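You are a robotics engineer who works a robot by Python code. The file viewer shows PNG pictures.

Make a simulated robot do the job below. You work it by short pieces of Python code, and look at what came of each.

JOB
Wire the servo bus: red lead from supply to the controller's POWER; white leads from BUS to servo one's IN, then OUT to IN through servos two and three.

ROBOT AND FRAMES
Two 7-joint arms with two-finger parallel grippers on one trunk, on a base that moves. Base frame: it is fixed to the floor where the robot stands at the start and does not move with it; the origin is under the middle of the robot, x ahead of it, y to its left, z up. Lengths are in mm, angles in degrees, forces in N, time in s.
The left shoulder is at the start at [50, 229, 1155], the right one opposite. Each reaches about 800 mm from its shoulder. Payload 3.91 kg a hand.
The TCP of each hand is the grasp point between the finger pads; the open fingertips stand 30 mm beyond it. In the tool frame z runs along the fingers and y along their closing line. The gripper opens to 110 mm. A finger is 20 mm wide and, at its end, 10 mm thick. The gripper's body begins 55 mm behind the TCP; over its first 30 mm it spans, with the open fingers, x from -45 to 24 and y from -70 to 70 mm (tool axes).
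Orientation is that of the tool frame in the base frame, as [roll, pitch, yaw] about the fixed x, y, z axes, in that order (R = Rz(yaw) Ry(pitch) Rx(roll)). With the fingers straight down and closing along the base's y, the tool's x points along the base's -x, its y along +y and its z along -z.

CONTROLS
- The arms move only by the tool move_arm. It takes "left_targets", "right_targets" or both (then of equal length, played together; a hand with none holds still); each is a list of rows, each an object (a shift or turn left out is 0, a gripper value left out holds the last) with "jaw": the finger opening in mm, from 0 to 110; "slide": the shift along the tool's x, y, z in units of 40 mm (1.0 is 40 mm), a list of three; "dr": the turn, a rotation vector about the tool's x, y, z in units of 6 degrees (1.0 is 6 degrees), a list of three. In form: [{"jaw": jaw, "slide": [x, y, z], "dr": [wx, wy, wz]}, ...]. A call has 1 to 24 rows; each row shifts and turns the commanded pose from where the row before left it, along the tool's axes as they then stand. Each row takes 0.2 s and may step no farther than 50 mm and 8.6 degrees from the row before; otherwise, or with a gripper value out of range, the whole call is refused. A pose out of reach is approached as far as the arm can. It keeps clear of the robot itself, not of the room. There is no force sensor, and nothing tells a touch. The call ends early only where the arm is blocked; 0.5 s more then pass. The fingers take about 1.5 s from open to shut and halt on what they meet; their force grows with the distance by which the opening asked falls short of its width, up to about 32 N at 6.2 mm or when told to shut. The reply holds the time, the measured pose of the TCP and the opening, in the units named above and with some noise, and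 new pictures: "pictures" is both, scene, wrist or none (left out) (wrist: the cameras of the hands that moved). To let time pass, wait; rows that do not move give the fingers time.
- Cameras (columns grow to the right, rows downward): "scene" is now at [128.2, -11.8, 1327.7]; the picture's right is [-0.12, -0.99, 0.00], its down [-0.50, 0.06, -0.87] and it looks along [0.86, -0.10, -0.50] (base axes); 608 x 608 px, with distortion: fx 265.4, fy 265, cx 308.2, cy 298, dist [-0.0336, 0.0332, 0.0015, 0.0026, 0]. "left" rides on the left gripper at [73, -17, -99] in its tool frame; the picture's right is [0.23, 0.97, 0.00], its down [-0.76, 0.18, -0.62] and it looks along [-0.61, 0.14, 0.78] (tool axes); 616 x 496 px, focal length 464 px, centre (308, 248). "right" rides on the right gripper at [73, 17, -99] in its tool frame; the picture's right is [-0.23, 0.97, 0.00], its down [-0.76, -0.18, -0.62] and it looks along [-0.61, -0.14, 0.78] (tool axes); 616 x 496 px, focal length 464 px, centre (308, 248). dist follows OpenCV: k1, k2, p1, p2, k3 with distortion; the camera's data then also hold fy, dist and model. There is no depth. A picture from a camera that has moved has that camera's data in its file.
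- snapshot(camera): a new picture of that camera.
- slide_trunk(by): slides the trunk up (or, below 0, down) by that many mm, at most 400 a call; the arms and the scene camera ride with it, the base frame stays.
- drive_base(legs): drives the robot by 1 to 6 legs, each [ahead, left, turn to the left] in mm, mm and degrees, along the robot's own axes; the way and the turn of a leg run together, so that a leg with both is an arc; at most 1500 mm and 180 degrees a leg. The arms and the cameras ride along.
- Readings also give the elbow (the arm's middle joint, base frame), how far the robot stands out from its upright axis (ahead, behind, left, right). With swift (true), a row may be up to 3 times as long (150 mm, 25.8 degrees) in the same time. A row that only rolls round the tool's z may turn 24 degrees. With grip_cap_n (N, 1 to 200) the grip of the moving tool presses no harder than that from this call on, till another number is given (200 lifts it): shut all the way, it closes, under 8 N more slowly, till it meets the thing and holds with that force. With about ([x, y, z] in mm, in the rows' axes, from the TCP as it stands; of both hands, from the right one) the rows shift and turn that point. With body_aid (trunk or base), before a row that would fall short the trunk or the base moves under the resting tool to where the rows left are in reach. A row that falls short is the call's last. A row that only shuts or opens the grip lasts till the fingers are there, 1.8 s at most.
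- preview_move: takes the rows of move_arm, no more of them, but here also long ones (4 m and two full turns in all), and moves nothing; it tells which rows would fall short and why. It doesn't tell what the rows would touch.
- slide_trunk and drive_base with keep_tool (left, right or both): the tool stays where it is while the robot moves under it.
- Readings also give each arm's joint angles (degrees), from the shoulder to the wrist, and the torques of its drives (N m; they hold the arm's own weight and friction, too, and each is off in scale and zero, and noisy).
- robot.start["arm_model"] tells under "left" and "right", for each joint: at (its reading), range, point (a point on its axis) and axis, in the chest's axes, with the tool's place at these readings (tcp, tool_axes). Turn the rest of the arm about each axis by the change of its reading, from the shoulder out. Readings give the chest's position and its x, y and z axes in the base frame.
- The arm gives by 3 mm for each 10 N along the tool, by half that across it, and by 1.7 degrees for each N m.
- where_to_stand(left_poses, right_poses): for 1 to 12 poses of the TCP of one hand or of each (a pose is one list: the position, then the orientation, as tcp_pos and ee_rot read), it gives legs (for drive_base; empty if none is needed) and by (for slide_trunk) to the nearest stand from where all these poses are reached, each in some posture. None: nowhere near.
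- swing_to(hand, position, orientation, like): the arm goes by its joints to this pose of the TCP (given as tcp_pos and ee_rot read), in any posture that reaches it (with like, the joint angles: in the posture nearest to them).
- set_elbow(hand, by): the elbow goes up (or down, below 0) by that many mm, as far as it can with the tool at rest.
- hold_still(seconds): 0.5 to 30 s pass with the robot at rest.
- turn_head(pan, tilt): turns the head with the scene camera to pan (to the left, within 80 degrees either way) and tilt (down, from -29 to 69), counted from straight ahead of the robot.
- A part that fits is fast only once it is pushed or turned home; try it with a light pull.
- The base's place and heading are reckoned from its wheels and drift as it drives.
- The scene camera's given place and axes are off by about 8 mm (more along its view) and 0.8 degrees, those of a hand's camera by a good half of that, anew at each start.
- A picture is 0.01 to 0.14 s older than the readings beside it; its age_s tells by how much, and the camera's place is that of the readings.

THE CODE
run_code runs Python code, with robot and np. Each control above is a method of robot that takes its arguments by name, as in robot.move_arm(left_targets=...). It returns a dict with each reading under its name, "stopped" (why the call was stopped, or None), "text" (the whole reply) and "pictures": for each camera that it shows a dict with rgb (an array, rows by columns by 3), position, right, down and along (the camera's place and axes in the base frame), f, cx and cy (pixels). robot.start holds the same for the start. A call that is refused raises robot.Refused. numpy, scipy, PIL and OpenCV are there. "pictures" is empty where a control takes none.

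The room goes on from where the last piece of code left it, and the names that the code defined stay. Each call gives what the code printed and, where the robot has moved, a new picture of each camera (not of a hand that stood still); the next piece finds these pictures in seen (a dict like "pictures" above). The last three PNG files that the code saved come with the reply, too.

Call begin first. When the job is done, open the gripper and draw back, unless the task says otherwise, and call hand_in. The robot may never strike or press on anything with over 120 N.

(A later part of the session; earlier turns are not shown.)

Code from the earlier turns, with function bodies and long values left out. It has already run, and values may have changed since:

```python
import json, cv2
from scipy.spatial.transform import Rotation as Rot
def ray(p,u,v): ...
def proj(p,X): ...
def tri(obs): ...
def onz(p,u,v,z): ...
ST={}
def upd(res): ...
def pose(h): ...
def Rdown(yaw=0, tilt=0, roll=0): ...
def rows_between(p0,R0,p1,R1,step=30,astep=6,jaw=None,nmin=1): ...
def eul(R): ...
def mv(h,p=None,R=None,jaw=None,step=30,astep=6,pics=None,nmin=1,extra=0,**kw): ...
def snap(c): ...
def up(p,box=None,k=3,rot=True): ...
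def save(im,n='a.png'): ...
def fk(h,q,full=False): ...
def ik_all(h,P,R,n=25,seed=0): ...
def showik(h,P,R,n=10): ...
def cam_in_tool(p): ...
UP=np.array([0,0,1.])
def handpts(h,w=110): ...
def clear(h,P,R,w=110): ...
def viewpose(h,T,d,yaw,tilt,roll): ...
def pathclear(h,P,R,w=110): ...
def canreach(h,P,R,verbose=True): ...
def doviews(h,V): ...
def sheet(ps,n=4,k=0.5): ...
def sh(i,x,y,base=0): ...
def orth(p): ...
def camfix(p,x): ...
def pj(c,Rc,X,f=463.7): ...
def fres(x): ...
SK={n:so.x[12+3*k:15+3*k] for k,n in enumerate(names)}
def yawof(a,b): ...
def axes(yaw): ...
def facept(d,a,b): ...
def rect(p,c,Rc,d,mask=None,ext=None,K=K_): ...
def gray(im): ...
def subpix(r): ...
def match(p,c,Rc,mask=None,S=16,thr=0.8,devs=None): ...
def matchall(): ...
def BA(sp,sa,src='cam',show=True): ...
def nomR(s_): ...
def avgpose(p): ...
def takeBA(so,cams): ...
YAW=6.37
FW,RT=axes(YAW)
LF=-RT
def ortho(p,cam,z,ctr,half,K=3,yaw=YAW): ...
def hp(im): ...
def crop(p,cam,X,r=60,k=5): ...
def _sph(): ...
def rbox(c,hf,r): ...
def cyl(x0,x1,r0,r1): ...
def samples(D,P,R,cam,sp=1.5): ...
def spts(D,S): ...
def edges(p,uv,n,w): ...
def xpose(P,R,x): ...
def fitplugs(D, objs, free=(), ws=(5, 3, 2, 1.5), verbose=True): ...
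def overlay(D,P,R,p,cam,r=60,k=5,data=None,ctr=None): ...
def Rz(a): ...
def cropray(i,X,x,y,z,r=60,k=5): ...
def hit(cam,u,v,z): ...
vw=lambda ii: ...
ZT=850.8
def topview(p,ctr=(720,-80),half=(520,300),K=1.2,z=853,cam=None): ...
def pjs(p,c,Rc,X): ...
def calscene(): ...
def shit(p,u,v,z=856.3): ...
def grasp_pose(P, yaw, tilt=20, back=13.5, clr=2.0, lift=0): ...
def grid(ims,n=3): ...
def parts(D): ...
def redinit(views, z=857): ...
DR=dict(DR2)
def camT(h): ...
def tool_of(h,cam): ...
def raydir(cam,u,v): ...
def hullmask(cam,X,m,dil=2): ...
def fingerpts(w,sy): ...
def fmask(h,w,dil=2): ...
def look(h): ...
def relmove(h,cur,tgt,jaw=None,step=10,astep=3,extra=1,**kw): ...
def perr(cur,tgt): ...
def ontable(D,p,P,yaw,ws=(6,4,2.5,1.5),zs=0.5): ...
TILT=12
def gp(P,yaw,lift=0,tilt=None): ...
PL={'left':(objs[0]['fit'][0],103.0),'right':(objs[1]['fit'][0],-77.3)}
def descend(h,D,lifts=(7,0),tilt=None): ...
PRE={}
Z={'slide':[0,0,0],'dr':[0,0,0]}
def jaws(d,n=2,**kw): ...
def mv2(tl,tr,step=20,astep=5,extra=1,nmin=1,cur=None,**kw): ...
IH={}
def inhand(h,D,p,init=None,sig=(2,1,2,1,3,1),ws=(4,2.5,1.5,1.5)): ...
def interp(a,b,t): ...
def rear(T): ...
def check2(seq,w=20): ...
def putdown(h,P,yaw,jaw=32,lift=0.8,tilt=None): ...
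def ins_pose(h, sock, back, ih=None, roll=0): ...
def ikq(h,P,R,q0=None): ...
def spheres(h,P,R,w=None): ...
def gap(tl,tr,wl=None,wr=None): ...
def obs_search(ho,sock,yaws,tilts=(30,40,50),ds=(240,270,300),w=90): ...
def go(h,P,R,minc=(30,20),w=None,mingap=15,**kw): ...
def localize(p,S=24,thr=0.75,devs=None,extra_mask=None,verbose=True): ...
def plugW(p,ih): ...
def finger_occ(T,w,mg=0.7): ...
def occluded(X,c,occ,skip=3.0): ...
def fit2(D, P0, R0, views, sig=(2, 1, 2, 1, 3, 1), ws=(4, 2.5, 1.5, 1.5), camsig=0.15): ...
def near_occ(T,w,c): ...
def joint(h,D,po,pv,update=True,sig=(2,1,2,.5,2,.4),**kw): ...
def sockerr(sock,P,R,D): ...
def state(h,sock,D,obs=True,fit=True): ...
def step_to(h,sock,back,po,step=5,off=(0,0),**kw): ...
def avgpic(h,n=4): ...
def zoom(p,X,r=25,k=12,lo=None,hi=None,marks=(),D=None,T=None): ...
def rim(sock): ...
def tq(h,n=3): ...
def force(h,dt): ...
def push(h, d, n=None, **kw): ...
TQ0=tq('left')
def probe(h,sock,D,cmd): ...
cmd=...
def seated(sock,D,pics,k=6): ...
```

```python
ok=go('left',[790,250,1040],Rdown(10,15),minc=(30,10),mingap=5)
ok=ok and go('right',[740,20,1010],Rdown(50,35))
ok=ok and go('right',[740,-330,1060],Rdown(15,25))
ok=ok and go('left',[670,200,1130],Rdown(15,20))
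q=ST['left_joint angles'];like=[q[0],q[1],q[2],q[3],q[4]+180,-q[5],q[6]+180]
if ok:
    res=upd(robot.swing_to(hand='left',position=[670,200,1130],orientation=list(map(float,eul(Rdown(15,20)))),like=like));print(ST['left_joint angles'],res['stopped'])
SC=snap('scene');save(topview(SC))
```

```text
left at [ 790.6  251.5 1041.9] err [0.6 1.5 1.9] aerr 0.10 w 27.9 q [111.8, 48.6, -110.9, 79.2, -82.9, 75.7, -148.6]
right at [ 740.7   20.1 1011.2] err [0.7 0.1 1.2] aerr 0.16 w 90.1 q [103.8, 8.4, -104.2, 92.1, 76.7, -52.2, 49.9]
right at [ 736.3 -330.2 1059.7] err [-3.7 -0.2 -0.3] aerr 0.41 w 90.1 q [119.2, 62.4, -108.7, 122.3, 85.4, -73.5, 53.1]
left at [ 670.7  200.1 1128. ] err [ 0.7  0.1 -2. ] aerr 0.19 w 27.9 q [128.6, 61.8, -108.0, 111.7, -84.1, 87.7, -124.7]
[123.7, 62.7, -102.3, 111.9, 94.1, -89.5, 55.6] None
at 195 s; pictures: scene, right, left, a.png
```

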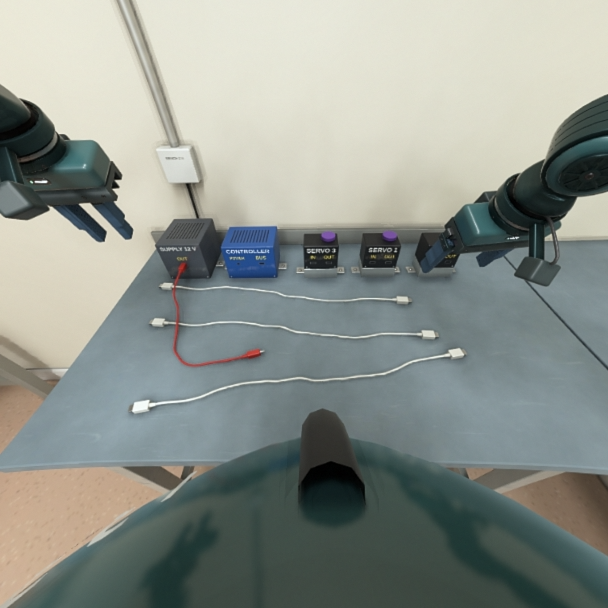

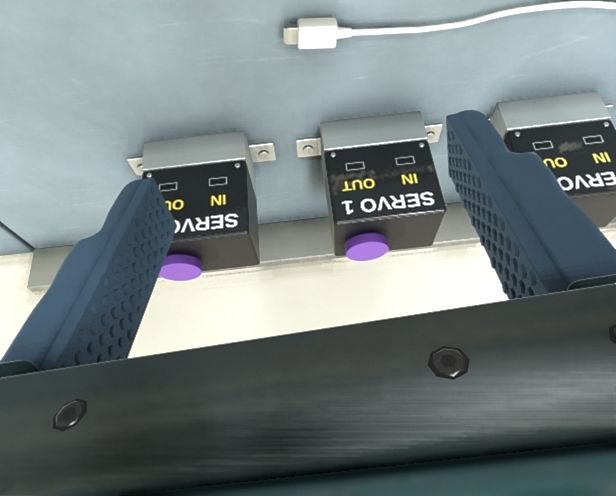

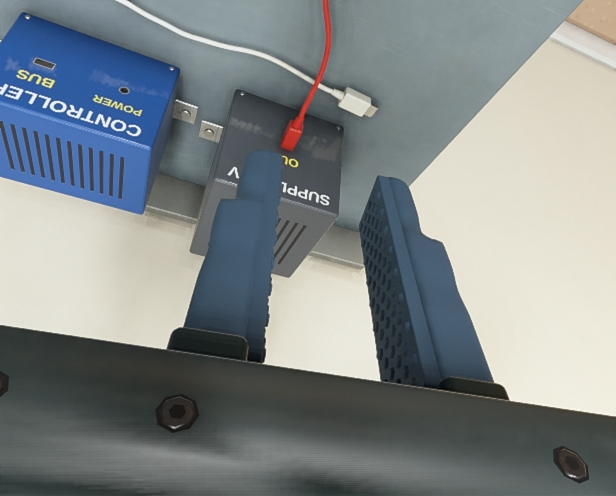

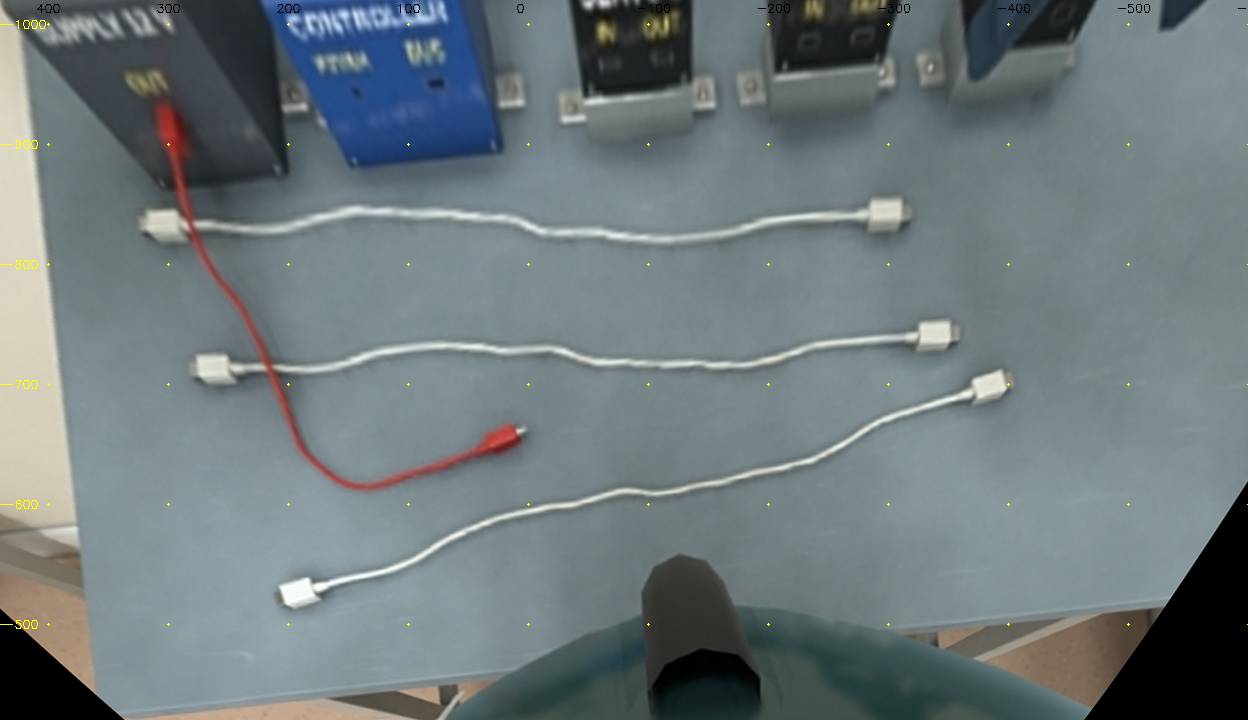

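```python
def segscore(p,D):
    im=p['rgb'].astype(np.float32)
    if D['round']: return np.clip((im[...,0]-im[...,1])/60,0,1)
    g=im[...,0];bg=cv2.medianBlur(p['rgb'][...,0],91).astype(np.float32)
    return np.clip((g-bg)/45,0,1)*(im[...,0]>im[...,2]-12)
def coarse(D,p,P,yaw,dy=24,S=45):
    sc=segscore(p,D)*p['mask'];P=np.array([P[0],P[1],ZT+D['Hb']/2]);best=None
    for it in range(2):
        best=None;ctr=P-axes(yaw)[0]*13
        u,v=pj(*p['cam'],ctr)[0].round().astype(int);r=85
        pad=cv2.copyMakeBorder(sc,300,300,300,300,0);win=pad[300+v-r-S:300+v+r+S+1,300+u-r-S:300+u+r+S+1]
        for y in yaw+np.arange(-dy,dy+1,3 if it==0 else 1.5):
            t=np.zeros((2*r+1,2*r+1),np.uint8);pp=parts(D)
            for V in(pp[0],pp[2]): cv2.fillConvexPoly(t,cv2.convexHull((pj(*p['cam'],V@Rz(y).T+ctr+axes(y)[0]*13)-[u-r,v-r]).round().astype(np.int32)),1)
            ring=cv2.dilate(t,np.ones((11,11),np.uint8))-t;T=t.astype(np.float32)/t.sum()-0.6*ring.astype(np.float32)/ring.sum()
            m=cv2.matchTemplate(win,T,cv2.TM_CCORR);_,mx,_,loc=cv2.minMaxLoc(m)
            if best is None or mx>best[0]: best=(mx,y,loc)
        mx,yaw,loc=best;u0,v0=pj(*p['cam'],ctr)[0];ctr=hit(p['cam'],u0+loc[0]-S,v0+loc[1]-S,ctr[2]);P=ctr+axes(yaw)[0]*13;dy=6;S=10
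    print('coarse',P,yaw,round(mx,2));return P,yaw
def hover(h,D,ctr,yaw,jaw,tilt=None,first=60):
    P=np.array([ctr[0],ctr[1],0.])+axes(yaw)[0]*13
    T=gp(P,yaw,first,tilt)
    if not go(h,T[0]-axes(yaw)[0]*25,T[1],jaw=max(jaw,50),extra=2,minc=(25,15)): return None
    p=look(h);P,yaw=coarse(D,p,P,yaw);P,yaw,im=ontable(D,p,P,yaw,ws=(4,2.5,1.5));PL[h]=(P,yaw);return im
im=hover('left',DR,(652,21),-70,30)
if im is not None: save(im)
```

```text
left at [639.9  51.3 943.2] err [-0.9  -0.46 -0.02] aerr 0.49 w 50.1 q [101.2, 49.0, -108.0, 117.5, 95.0, -66.8, -11.3]
Traceback (most recent call last):
  File "code53", line 26, in <module>
    im=hover('left',DR,(652,21),-70,30)
  File "code53", line 25, in hover
    p=look(h);P,yaw=coarse(D,p,P,yaw);P,yaw,im=ontable(D,p,P,yaw,ws=(4,2.5,1.5));PL[h]=(P,yaw);return im
                    ~~~~~~^^^^^^^^^^^
  File "code53", line 17, in coarse
    m=cv2.matchTemplate(win,T,cv2.TM_CCORR);_,mx,_,loc=cv2.minMaxLoc(m)
cv2.error: OpenCV(4.12.0) /io/opencv/modules/imgproc/src/templmatch.cpp:1168: error: (-215:Assertion failed) (depth == CV_8U || depth == CV_32F) && type == _templ.type() && _img.dims() <= 2 in function 'matchTemplate'
at 199 s; pictures: scene, left
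```

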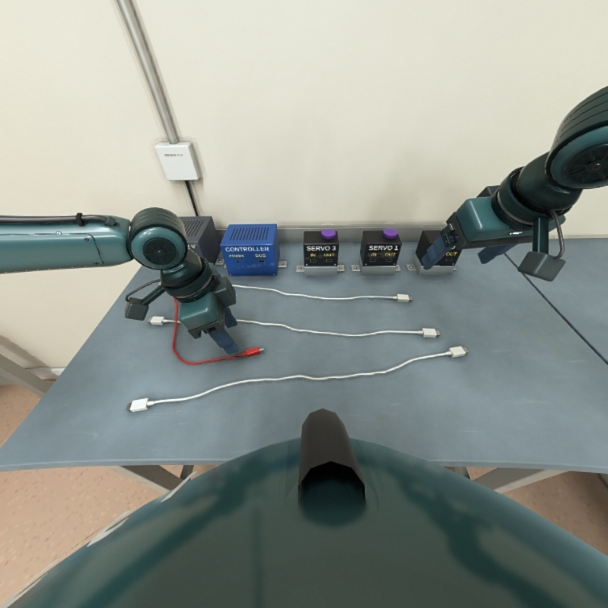

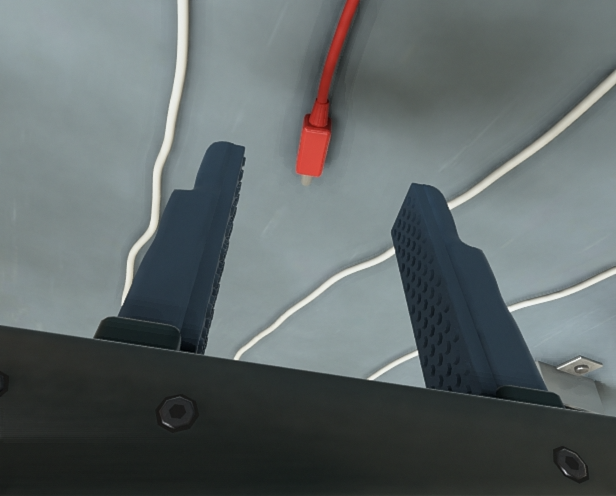

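```python
def coarse(D,p,P,yaw,dy=24,S=45):
    sc=(segscore(p,D)*p['mask']).astype(np.float32);P=np.array([P[0],P[1],ZT+D['Hb']/2]);best=None
    for it in range(2):
        best=None;ctr=P-axes(yaw)[0]*13
        u,v=pj(*p['cam'],ctr)[0].round().astype(int);r=85
        pad=cv2.copyMakeBorder(sc,300,300,300,300,0);win=pad[300+v-r-S:300+v+r+S+1,300+u-r-S:300+u+r+S+1]
        for y in yaw+np.arange(-dy,dy+1,3 if it==0 else 1.5):
            t=np.zeros((2*r+1,2*r+1),np.uint8);pp=parts(D)
            for V in(pp[0],pp[2]): cv2.fillConvexPoly(t,cv2.convexHull((pj(*p['cam'],V@Rz(y).T+ctr+axes(y)[0]*13)-[u-r,v-r]).round().astype(np.int32)),1)
            ring=cv2.dilate(t,np.ones((11,11),np.uint8))-t;T=(t/t.sum()-0.6*ring/ring.sum()).astype(np.float32)
            m=cv2.matchTemplate(win,T,cv2.TM_CCORR);_,mx,_,loc=cv2.minMaxLoc(m)
            if best is None or mx>best[0]: best=(mx,y,loc)
        mx,yaw,loc=best;u0,v0=pj(*p['cam'],ctr)[0];ctr=hit(p['cam'],u0+loc[0]-S,v0+loc[1]-S,ctr[2]);P=ctr+axes(yaw)[0]*13;dy=6;S=10
    print('coarse',P,yaw,round(mx,2));return P,yaw
p=look('left');P,yaw=coarse(DR,p,np.array([652,21,0])+axes(-70)[0]*13,-70);P,yaw,im1=ontable(DR,p,P,yaw,ws=(4,2.5,1.5));PL['left']=(P,yaw)
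go('left',*gp(P,yaw,22),jaw=30,minc=(20,20),extra=3,step=15)
PRE['left'],im=descend('left',DR)
save(grid([im1,im],2))
```

```text
coarse [657.5    6.62 856.8 ] -65.5 0.91
n 123 med res px 0.16 dx [array([ 0.13,  0.22, -0.52,  0.29, -0.18, -0.22])] sd [0.35 0.05 0.39 0.51 0.55 0.14]
plug [657.76   6.59 856.28] [  0.29  -0.18 -65.72]
left at [648.7  25.5 905. ] err [-0.53  0.   -0.22] aerr 0.59 w 29.7 q [97.5, 43.2, -110.8, 115.6, 88.2, -61.2, -1.9]
n 163 med res px 0.12 dx [array([-0.98, -0.06, -0.07, -1.15, -0.14, -0.26])] sd [0.26 0.06 0.28 0.45 0.44 0.13]
plug [657.3    7.46 856.73] [ -1.15  -0.14 -65.97]
n 160 med res px 0.14 dx [array([-0.08, -0.42,  0.33, -1.14, -0.09,  0.03])] sd [0.26 0.06 0.24 0.44 0.41 0.13]
plug [656.89   7.37 857.13] [ -1.14  -0.09 -65.94]
n 162 med res px 0.14 dx [array([-1.37, -0.01,  0.14, -1.51, -0.26, -0.13])] sd [0.26 0.05 0.22 0.41 0.36 0.12]
plug [656.32   8.62 856.94] [ -1.51  -0.26 -66.07]
left left to go [ 1.69 -0.86 -0.5  -0.29 -0.16  0.06] plug in tool [-16.33   1.24  30.72] tq [11.1, -0.22, 4.71, 1.13, -0.04, 0.32, -0.03]
at 202 s; pictures: scene, left, a.png
```

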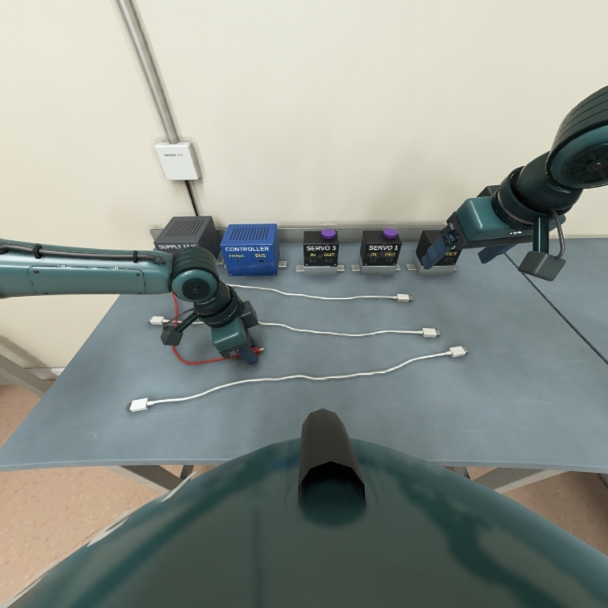

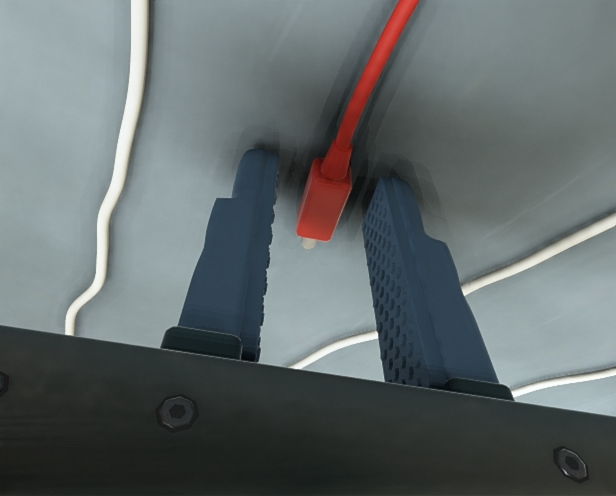

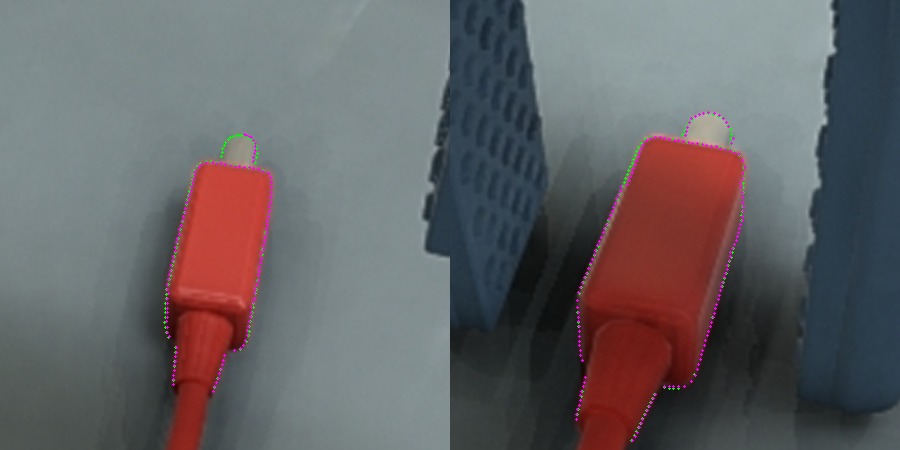

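```python
def grip(h,D,tilt=None):
    tl=TILT if tilt is None else tilt
    relmove(h,PRE[h]['tool'],gp(*PL[h],0,tilt),extra=2)
    p=look(h);P,yaw,im=ontable(D,p,*PL[h],ws=(3,2,1.5));Pt,Rt=p['tool'];Pi=Rt.T@(P-Pt);print('pre-grip plug in tool',Pi,'yaw off %.1f'%(yaw-(eul(Rt@Rdown(0,tl).T)[2])))
    Ri=Rt.T@Rz(yaw);e=eul(Rdown(0,tl)@Ri);Pi[1]=0.5 if h=='left' else 0.1
    IH[h]=(Pi,Rdown(0,tl).T@Rot.from_euler('y',e[1],degrees=True).as_matrix())
    jaws({h:D['Wb']+5},0);jaws({h:0})
    p=look(h);_,im=joint(h,D,p,None,update=False,sig=(.4,.5,.4,.5,1,.4));return im
im1=grip('left',DR)
mv('left',pose('left')[0]+[0,0,50],step=10)
p=look('left');_,im2=joint('left',DR,p,None,update=False,sig=(.4,.5,.4,.5,1,.4))
save(grid([im1,im2],2))
obs_search('right','pow',(70,80),tilts=(40,),ds=(270,300))
```

```text
n 155 med res px 0.12 dx [array([ 1.33, -0.29,  0.95, -1.21,  0.12,  0.26])] sd [0.26 0.05 0.22 0.4  0.44 0.14]
plug [656.59   7.29 857.75] [ -1.21   0.13 -65.81]
pre-grip plug in tool [-14.81   0.06  29.63] yaw off 0.3
widths 16.6 90.1 None
widths 10.8 90.1 None
n [109] med res 0.23 dx [-0.15  0.12  0.09 -0.12  0.18  0.28] sd [0.27 0.17 0.24 0.39 0.6  0.17] cam [-0.   -0.02 -0.01]
in hand [-14.66   0.63  29.5 ] rel [-0.12 -0.13  0.28] world [657.04   7.81 857.89] [ -0.21  -0.28 -65.77]
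left at [648.8  27.2 933.3] err [ 0.7  0.5 -0.5] aerr 0.10 w 10.8 q [100.7, 43.9, -109.0, 116.0, 92.8, -64.2, -3.3]
n [107] med res 0.14 dx [ 0.25  0.21 -0.21 -0.23  0.65  0.4 ] sd [0.27 0.17 0.25 0.39 0.57 0.16] cam [-0.03  0.03  0.03]
in hand [-15.04   0.73  29.92] rel [-0.23  0.34  0.4 ] world [657.45   8.23 907.93] [ -0.4    0.16 -65.66]
70 40 270 [810.  -9. 952.] clear (75, 28) gap 37 margin 39 view az 56 el 17
70 40 300 [797. -34. 961.] clear (84, 44) gap 61 margin 44 view az 56 el 17
at 206 s; pictures: scene, left, a.png
```

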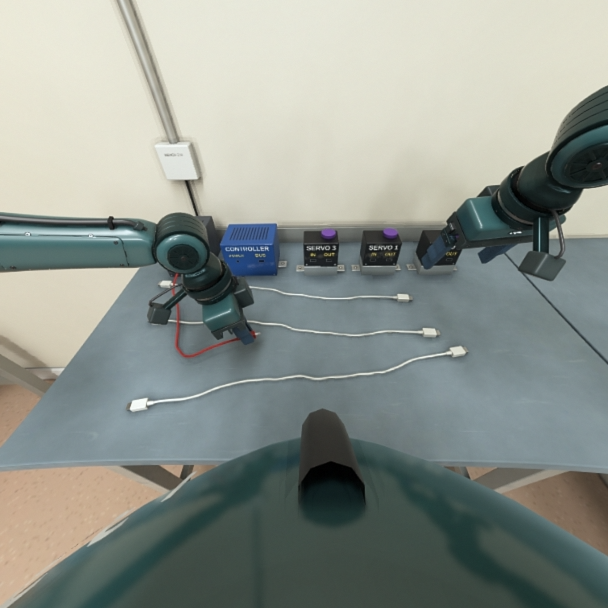

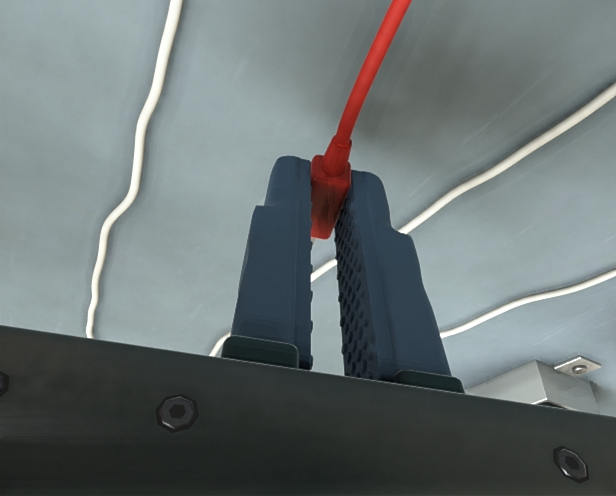

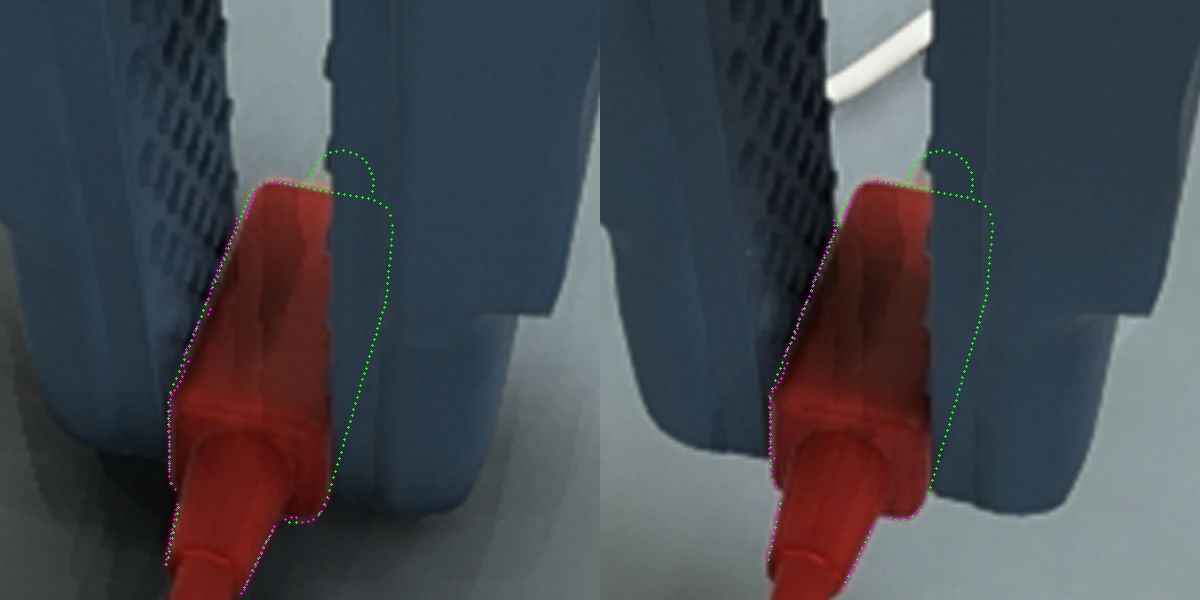

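```python
IH['left']=(np.array([-14.9,0.6,29.8]),Rdown(0,TILT).T)
ok=go('left',*gp([740,70],-20,75),step=15,astep=4)
ok=ok and go('left',*ins_pose('left','pow',70),minc=(30,10),step=15,astep=4)
ok=ok and go('right',[760,-120,1000],Rdown(55,35))
ok=ok and go('right',*viewpose('right',SK['pow']-FW*50,270,80,42,0),jaw=90,extra=2)
def both_looks(h):
    po=look(h);localize(po);pv=look('left' if h=='right' else 'right');m=np.ones((496,616),np.uint8)
    for sy in(-1,1): hullmask(pv['cam'],fingerpts(po['w'],sy)@po['tool'][1].T+po['tool'][0],m,3)
    localize(pv,extra_mask=m);return po,pv
if ok:
    po,pv=both_looks('left');_,im=joint('left',DR,po,pv,update=False);save(im)
```

```text
left at [721.2  76.7 957.8] err [ 0.69 -0.39 -0.42] aerr 0.58 w 10.8 q [103.2, 42.3, -108.8, 104.3, 89.9, -68.5, 34.5]
left at [792.3 102.5 926.7] err [-0.01 -1.5  -0.39] aerr 0.29 w 10.8 q [99.5, 33.9, -110.8, 84.8, 90.3, -67.3, 49.9]
right at [ 762.4 -118.6  999.4] err [ 2.4  1.4 -0.6] aerr 0.37 w 90.1 q [103.5, 34.0, -106.5, 106.8, 80.2, -47.1, 31.9]
right at [792.4 -24.8 948.2] err [-0.04 -1.08  0.9 ] aerr 0.10 w 90.1 q [86.7, 20.1, -97.8, 81.1, 100.0, -39.8, -17.4]
left loc ['supk2', 'conbus', 'conk2'] res 0.02 [ 0.16 -0.    0.51  0.02 -0.01 -0.03]
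right loc ['supt2', 'supt3', 'supt4', 'supk2', 'conpow', 'cont1', 'cont3', 'cont4', 'conk1', 'conk2'] res 0.07 [-0.49  0.29  0.62 -0.02 -0.08 -0.06]
n [107, 84] med res 0.20 dx [ 0.17  0.07 -0.03 -0.21  0.32  0.01] sd [0.16 0.18 0.17 0.4  0.17 0.15] cam [-0.07  0.07  0.09  0.07 -0.07 -0.09]
in hand [-15.1    0.59  29.96] rel [-0.21  0.32  0.01] world [812.85 105.21 901.78] [-0.5   0.37  6.1 ]
at 215 s; pictures: scene, right, left, a.png
```

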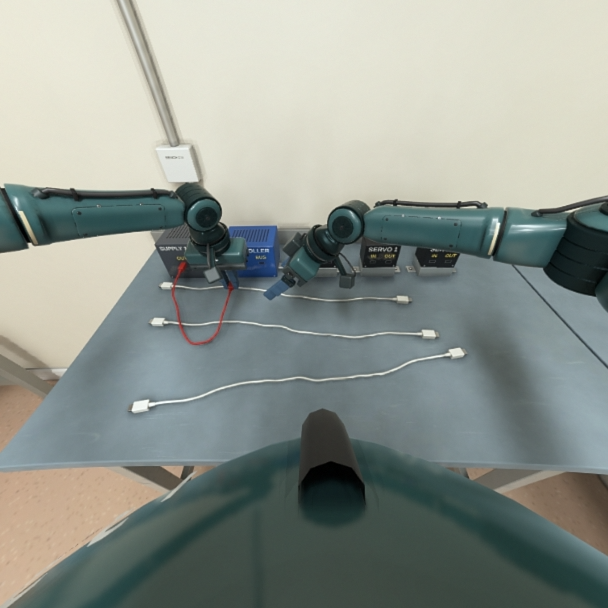

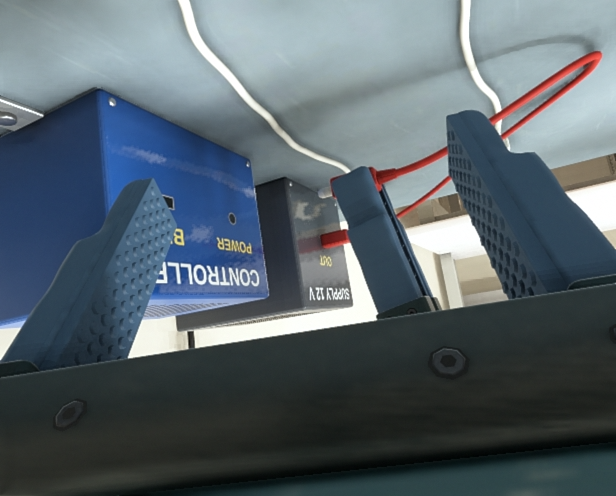

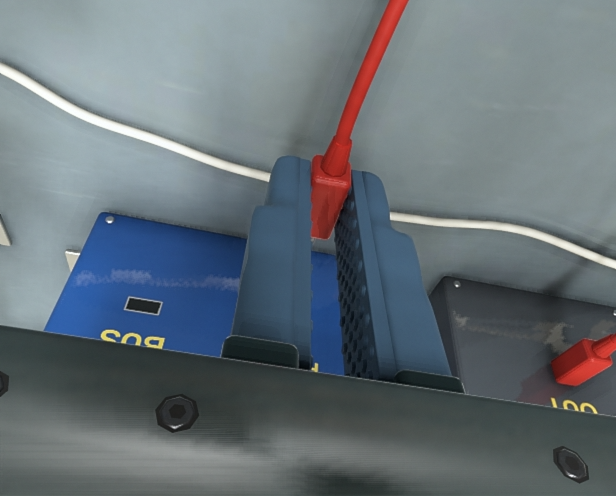

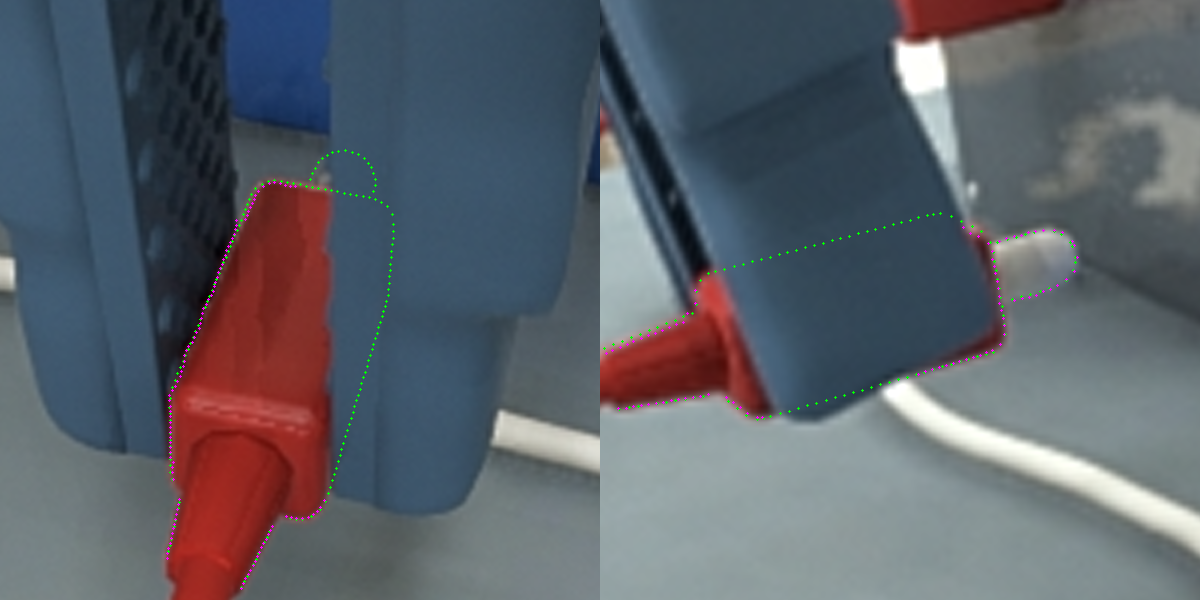

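```python
_,im=joint('left',DR,po,pv)
def approach(h,sock,D,po,backs=(25,None,None),obs=True):
    for b in backs:
        b=D['Lt']+3 if b is None else b
        step_to(h,sock,b,po,step=8);po=look(h);localize(po);print('  ',sockerr(sock,*plugW(po,IH[h]),D))
    T=plugW(po,IH[h]);ax=SK[sock]-np.outer(np.arange(0,12,1.),FW);ims=[zoom(po,SK[sock]-FW*6,r=37,k=8,marks=[rim(sock),ax],D=D,T=T)]
    if obs:
        _,pv=both_looks(h);ims.append(zoom(pv,SK[sock]-FW*10,marks=[rim(sock),ax],D=D,T=T))
    return po,grid(ims,2)
po,im=approach('left','pow',DR,po);save(im)
```

```text
n [107, 84] med res 0.20 dx [ 0.17  0.07 -0.03 -0.21  0.32  0.01] sd [0.16 0.18 0.17 0.4  0.17 0.15] cam [-0.07  0.07  0.09  0.07 -0.07 -0.09]
in hand [-15.1    0.59  29.96] rel [-0.21  0.32  0.01] world [812.85 105.21 901.78] [-0.5   0.37  6.1 ]
left loc ['supk2', 'conbus', 'cont2', 'conk2'] res 0.07 [-0.07 -0.12 -0.15 -0.02 -0.04 -0.02]
   gap(body) 24.21 | tip: ahead -14.71 left 0.50 up -0.40 | roll 0.01 pitch 0.02 yaw 0.26
left loc ['supk2', 'conbus', 'cont2', 'conk2'] res 0.06 [-0.31 -0.37 -0.19 -0.01 -0.03 -0.04]
   gap(body) 13.54 | tip: ahead -4.04 left -0.33 up -0.37 | roll -0.04 pitch -0.12 yaw -0.27
left loc ['supk2', 'conbus', 'cont2', 'conk2'] res 0.08 [ 0.48  0.55  0.2   0.09 -0.06  0.06]
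   gap(body) 12.43 | tip: ahead -2.93 left -0.09 up 0.54 | roll 0.02 pitch -0.09 yaw 0.31
left loc ['supk2', 'conbus', 'cont2', 'conk2'] res 0.08 [ 0.47  0.57  0.21  0.09 -0.06  0.05]
right loc ['supk2', 'conpow', 'cont4', 'conk1', 'conk2'] res 0.17 [-1.42 -0.23  0.24  0.05 -0.05 -0.09]
at 219 s; pictures: scene, left, a.png
```

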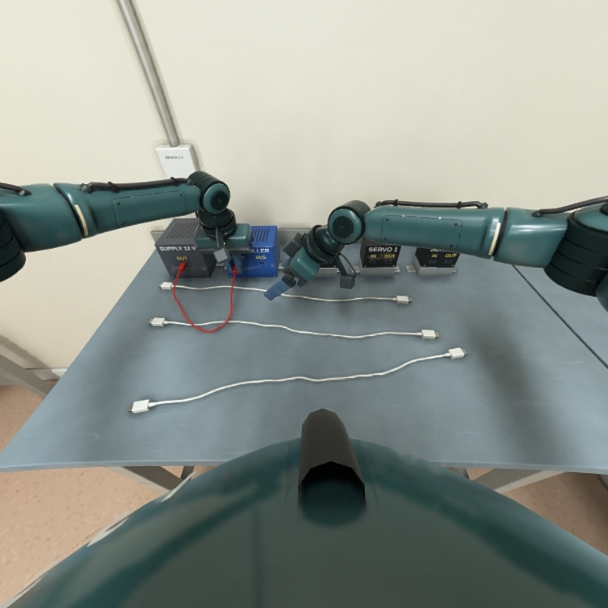

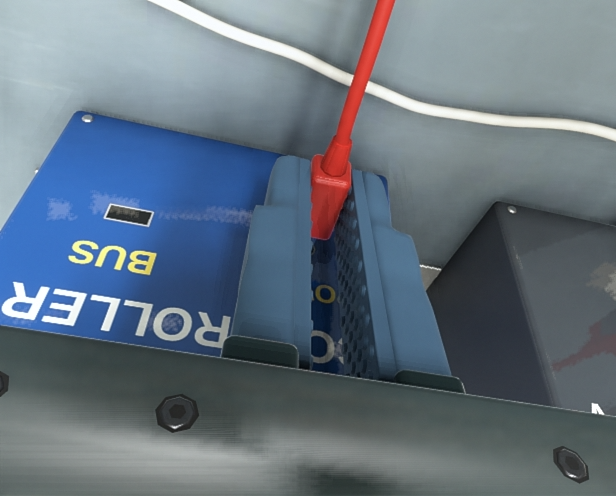

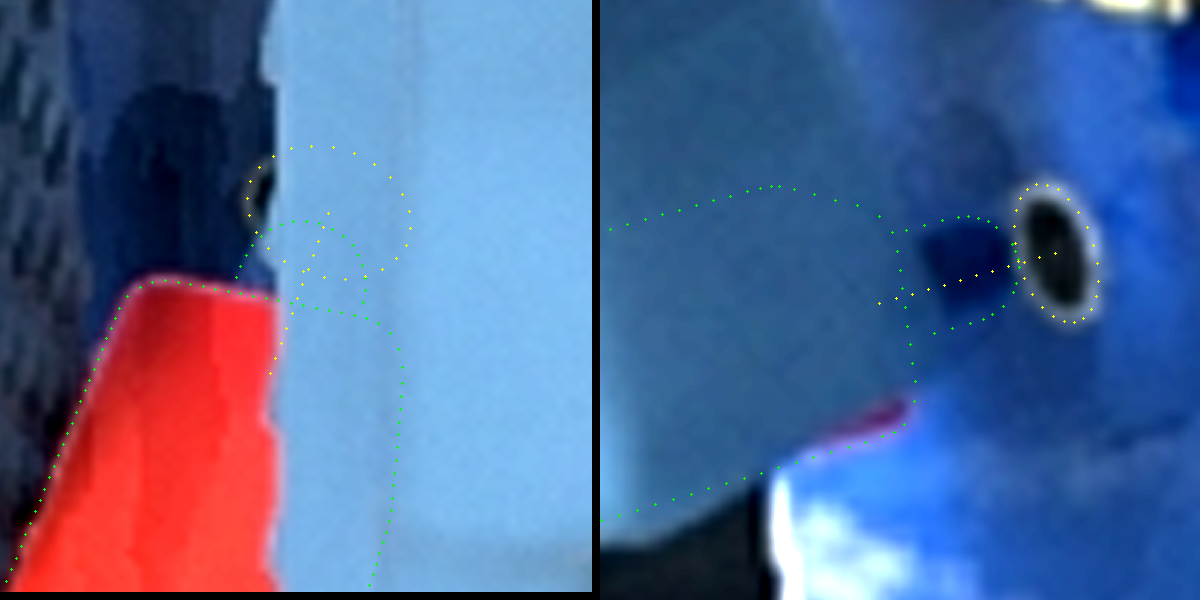

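```python
def tiperr(h,sock,D,po):
    P,R=plugW(po,IH[h]);d=P+R[:,0]*D['Lt']-SK[sock];return np.array([d@FW,d@LF,d[2]])
def trim(h,sock,D,po,tol=0.25,n=5,ahead=-2.0):
    for i in range(n):
        e=tiperr(h,sock,D,po)
        if np.hypot(e[1],e[2])<tol: break
        push(h,FW*np.clip(ahead-e[0],-2,0.6)-0.8*(LF*e[1]+UP*e[2]),n=1);po=look(h);localize(po,verbose=False);print('  trim',sockerr(sock,*plugW(po,IH[h]),D))
    return po
def insert(h,sock,D,po,fmax=20):
    global TQ0
    TQ0=tq(h);cmd=D['Lt']-tiperr(h,sock,D,po)[0]
    for i in range(14):
        push(h,FW*2);cmd-=2;po,g,F=probe(h,sock,D,cmd)
        if np.linalg.norm(F)>fmax or (g<0.4 and F[0]>15) or cmd<-9: break
        if g>D['Lt']-1.5 and F[0]>9: print('seems to be on the rim');break
    return po,g,F,cmd
po=trim('left','pow',DR,po)
po,g,F,cmd=insert('left','pow',DR,po)
```

```text
trim gap(body) 12.43 | tip: ahead -2.93 left 0.71 up -0.37 | roll 0.02 pitch -0.11 yaw 0.24
  trim gap(body) 11.38 | tip: ahead -1.88 left -0.11 up -0.50 | roll -0.02 pitch -0.10 yaw 0.26
  trim gap(body) 11.36 | tip: ahead -1.86 left -0.30 up 0.40 | roll -0.01 pitch -0.10 yaw 0.24
  trim gap(body) 11.36 | tip: ahead -1.86 left -0.14 up 0.46 | roll -0.01 pitch -0.12 yaw 0.25
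  trim gap(body) 11.24 | tip: ahead -1.74 left -0.04 up -0.58 | roll -0.02 pitch -0.12 yaw 0.25
cmd 9.2 gap(body) 9.65 | tip: ahead -0.15 left 0.08 up -0.49 | roll -0.05 pitch -0.11 yaw 0.21 nf 4 F [-0.04  0.13  0.16]
cmd 7.2 gap(body) 8.00 | tip: ahead 1.50 left 0.09 up -0.19 | roll -0.03 pitch -0.05 yaw 0.25 nf 4 F [ 2.22  0.2  -0.24]
cmd 5.2 gap(body) 6.73 | tip: ahead 2.77 left 0.05 up -0.22 | roll 0.02 pitch 0.11 yaw 0.28 nf 4 F [ 4.03  0.24 -0.69]
cmd 3.2 gap(body) 5.44 | tip: ahead 4.06 left 0.04 up -0.21 | roll 0.06 pitch 0.30 yaw 0.21 nf 4 F [ 6.86  0.4  -1.06]
cmd 1.2 gap(body) 4.66 | tip: ahead 4.84 left 0.03 up -0.26 | roll 0.08 pitch 0.49 yaw 0.21 nf 4 F [ 9.63  1.08 -1.45]
cmd -0.8 gap(body) 3.59 | tip: ahead 5.91 left 0.01 up -0.31 | roll 0.10 pitch 0.68 yaw 0.25 nf 4 F [13.41  1.13 -2.17]
cmd -2.8 gap(body) 1.25 | tip: ahead 8.25 left 0.08 up -0.19 | roll 0.07 pitch 0.50 yaw 0.22 nf 5 F [10.56  1.46 -0.42]
cmd -4.8 gap(body) -0.51 | tip: ahead 10.01 left 0.06 up -0.26 | roll 0.14 pitch 0.64 yaw 0.15 nf 5 F [12.01  0.71 -0.84]
cmd -6.8 gap(body) -0.54 | tip: ahead 10.04 left 0.05 up -0.29 | roll 0.15 pitch 0.75 yaw 0.15 nf 5 F [17.19  0.7  -2.82]
at 241 s; pictures: scene, left
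```

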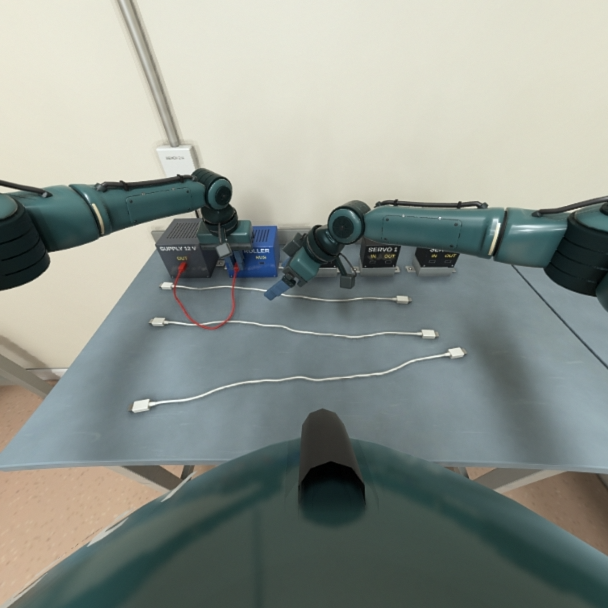

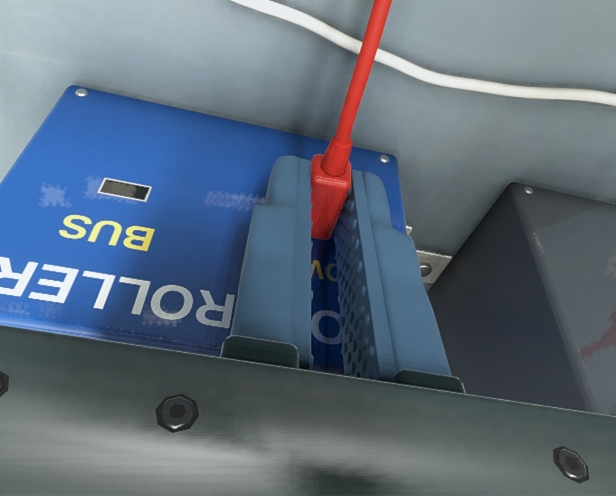

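```python
def pulltest(h,sock,D,F,cmd,k=2.6):
    for tgt in(3,-3,-3,10,1.5,1.5):
        if abs(F[0]-tgt)<1.3: continue
        d=float(np.clip((tgt-F[0])/k,-6,5));push(h,FW*d);cmd-=d;po,g,F=probe(h,sock,D,cmd)
    return po,g,F,cmd
def release(h,D):
    jaws({h:D['Wb']+12},1)
    upd(robot.move_arm(**{h+'_targets':[{'slide':[0.03,0,-0.15]}]*6+[Z]}))
po,g,F,cmd=pulltest('left','pow',DR,F,cmd)
if g<0.3:
    release('left',DR);save(seated('pow',DR,[look('left'),look('right')]))
```

```text
cmd -1.3 gap(body) -0.44 | tip: ahead 9.94 left 0.11 up -0.10 | roll -0.00 pitch 0.02 yaw 0.21 nf 5 F [ 3.08  0.88 -0.17]
cmd 1.0 gap(body) -0.57 | tip: ahead 10.07 left 0.06 up -0.21 | roll -0.02 pitch -0.13 yaw 0.20 nf 5 F [-2.85  0.42  2.16]
cmd -3.9 gap(body) -0.41 | tip: ahead 9.91 left 0.11 up -0.09 | roll -0.03 pitch 0.39 yaw 0.07 nf 5 F [9.2  2.   0.64]
cmd -0.9 gap(body) -0.44 | tip: ahead 9.94 left 0.12 up -0.07 | roll -0.01 pitch -0.01 yaw 0.22 nf 5 F [0.28 0.37 2.28]
widths 23.9 90.1 None
left loc ['supk2', 'conbus', 'cont2', 'cont5', 'conk1', 'conk2'] res 0.06 [-0.76  0.   -0.54  0.05 -0.05  0.01]
right loc ['supt2', 'supt3', 'supk2', 'cont1', 'cont4', 'conk1', 'conk2'] res 0.04 [-1.08 -0.35  0.22 -0.    0.01  0.04]
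n [160, 103] med res 0.11 dx [-0.1  -0.17  0.47 -0.43 -0.62 -0.02] sd [0.17 0.15 0.15 0.36 0.21 0.11] cam [ 0.02 -0.04 -0.1  -0.02  0.06  0.06]
pow gap(body) 0.10 | tip: ahead 9.40 left -0.17 up 0.57 | roll -0.43 pitch -0.62 yaw -0.02
at 253 s; pictures: scene, left, a.png
```

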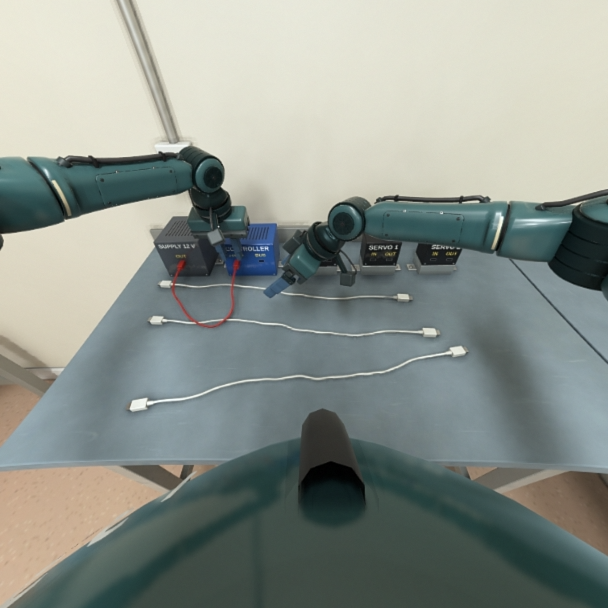

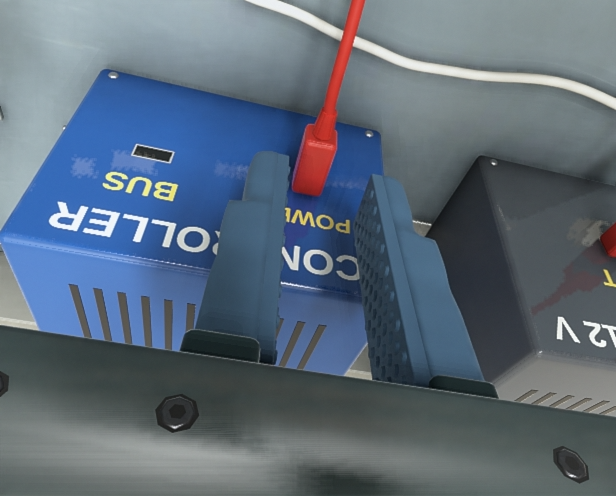

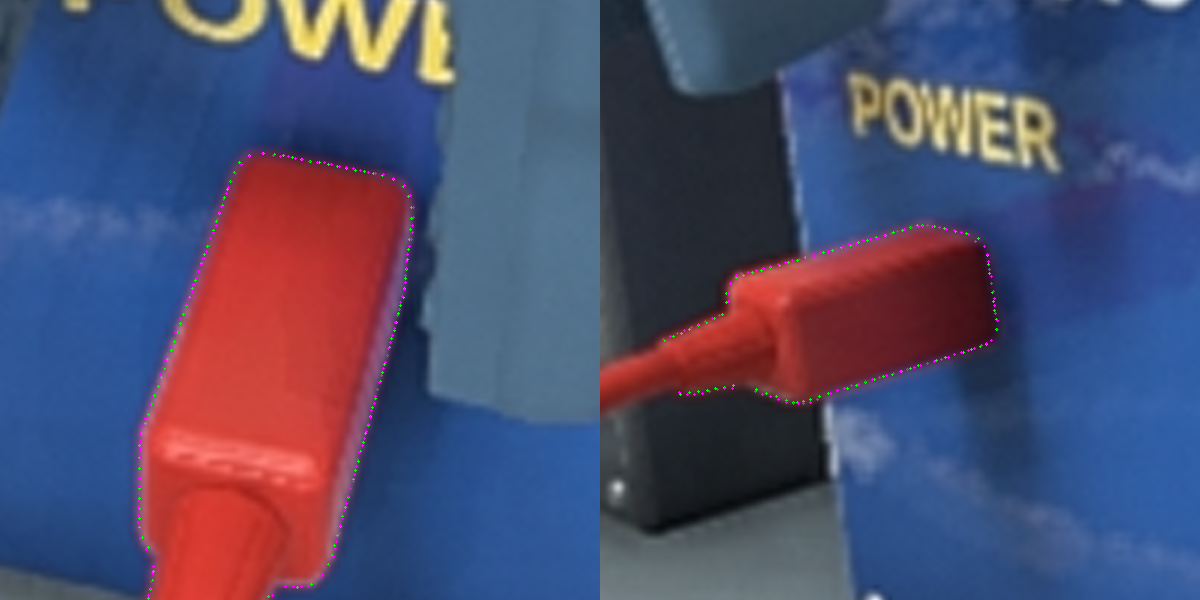

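```python
ok=go('left',[800,130,1040],Rdown(10,15),minc=(30,10),mingap=5)
ok=ok and go('right',[760,-120,1010],Rdown(50,35))
ok=ok and go('right',[730,-400,1060],Rdown(0,15))
ok=ok and go('left',[660,260,1090],Rdown(20,15))
SC=snap('scene');save(topview(SC))
for h,s_ in(('left','bus'),('left','s3i'),('right','s3i'),('right','s1i'),('right','s1o'),('right','s2i'),('right','s2o')):
    for t in(12,20):
        P,R=ins_pose(h,s_,-5,ih=(np.array([-15,0,30.]),Rdown(0,t).T));q,e,m=ikq(h,P,R,[95,30,-105,70,90,-70,50]);print(h,s_,t,np.round(q),round(e,1),round(m))
```

```text
left at [ 800.1  128.6 1040.3] err [ 0.1 -1.4  0.3] aerr 0.26 w 23.9 q [109.0, 36.9, -106.4, 84.3, 94.2, -77.0, 48.8]
right at [ 759.4 -120.8 1010.5] err [-0.6 -0.8  0.5] aerr 0.22 w 90.1 q [107.0, 33.2, -108.4, 108.5, 78.5, -48.3, 40.1]
right at [ 733.5 -402.5 1058.6] err [ 3.5 -2.5 -1.4] aerr 0.41 w 90.1 q [123.4, 67.3, -112.4, 115.3, 93.3, -83.9, 53.4]
left at [ 659.1  261.9 1086.8] err [-0.9  1.9 -3.2] aerr 0.39 w 23.9 q [121.9, 69.8, -106.3, 108.5, 93.0, -89.7, 49.6]
left bus 12 [  92.   16. -104.   56.   91.  -71.   40.] 0.0 39
left bus 20 [  93.   20. -106.   67.   83.  -64.   50.] 0.0 41
left s3i 12 [  90.   -7. -103.   34.   92.  -73.   41.] 0.0 16
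left s3i 20 [  91.   -1. -106.   51.   85.  -66.   54.] 0.0 22
right s3i 12 [  90.   -3. -103.   39.   92.  -73.   45.] 0.0 20
right s3i 20 [  92.    2. -106.   53.   84.  -67.   56.] 0.0 25
right s1i 12 [  93.   21. -104.   60.   91.  -70.   41.] 0.0 43
right s1i 20 [  94.   26. -107.   71.   83.  -63.   50.] 0.0 40
right s1o 12 [  93.   26. -105.   62.   91.  -70.   38.] 0.0 42
right s1o 20 [  94.   31. -107.   73.   83.  -63.   47.] 0.0 40
right s2i 12 [  93.   38. -104.   61.   93.  -69.   25.] 0.0 43
right s2i 20 [  94.   43. -106.   72.   86.  -61.   33.] 0.0 41
right s2o 12 [  92.   41. -103.   58.   94.  -69.   19.] 0.0 44
right s2o 20 [  93.   46. -105.   69.   88.  -60.   26.] 0.0 42
at 260 s; pictures: scene, right, left, a.png
```

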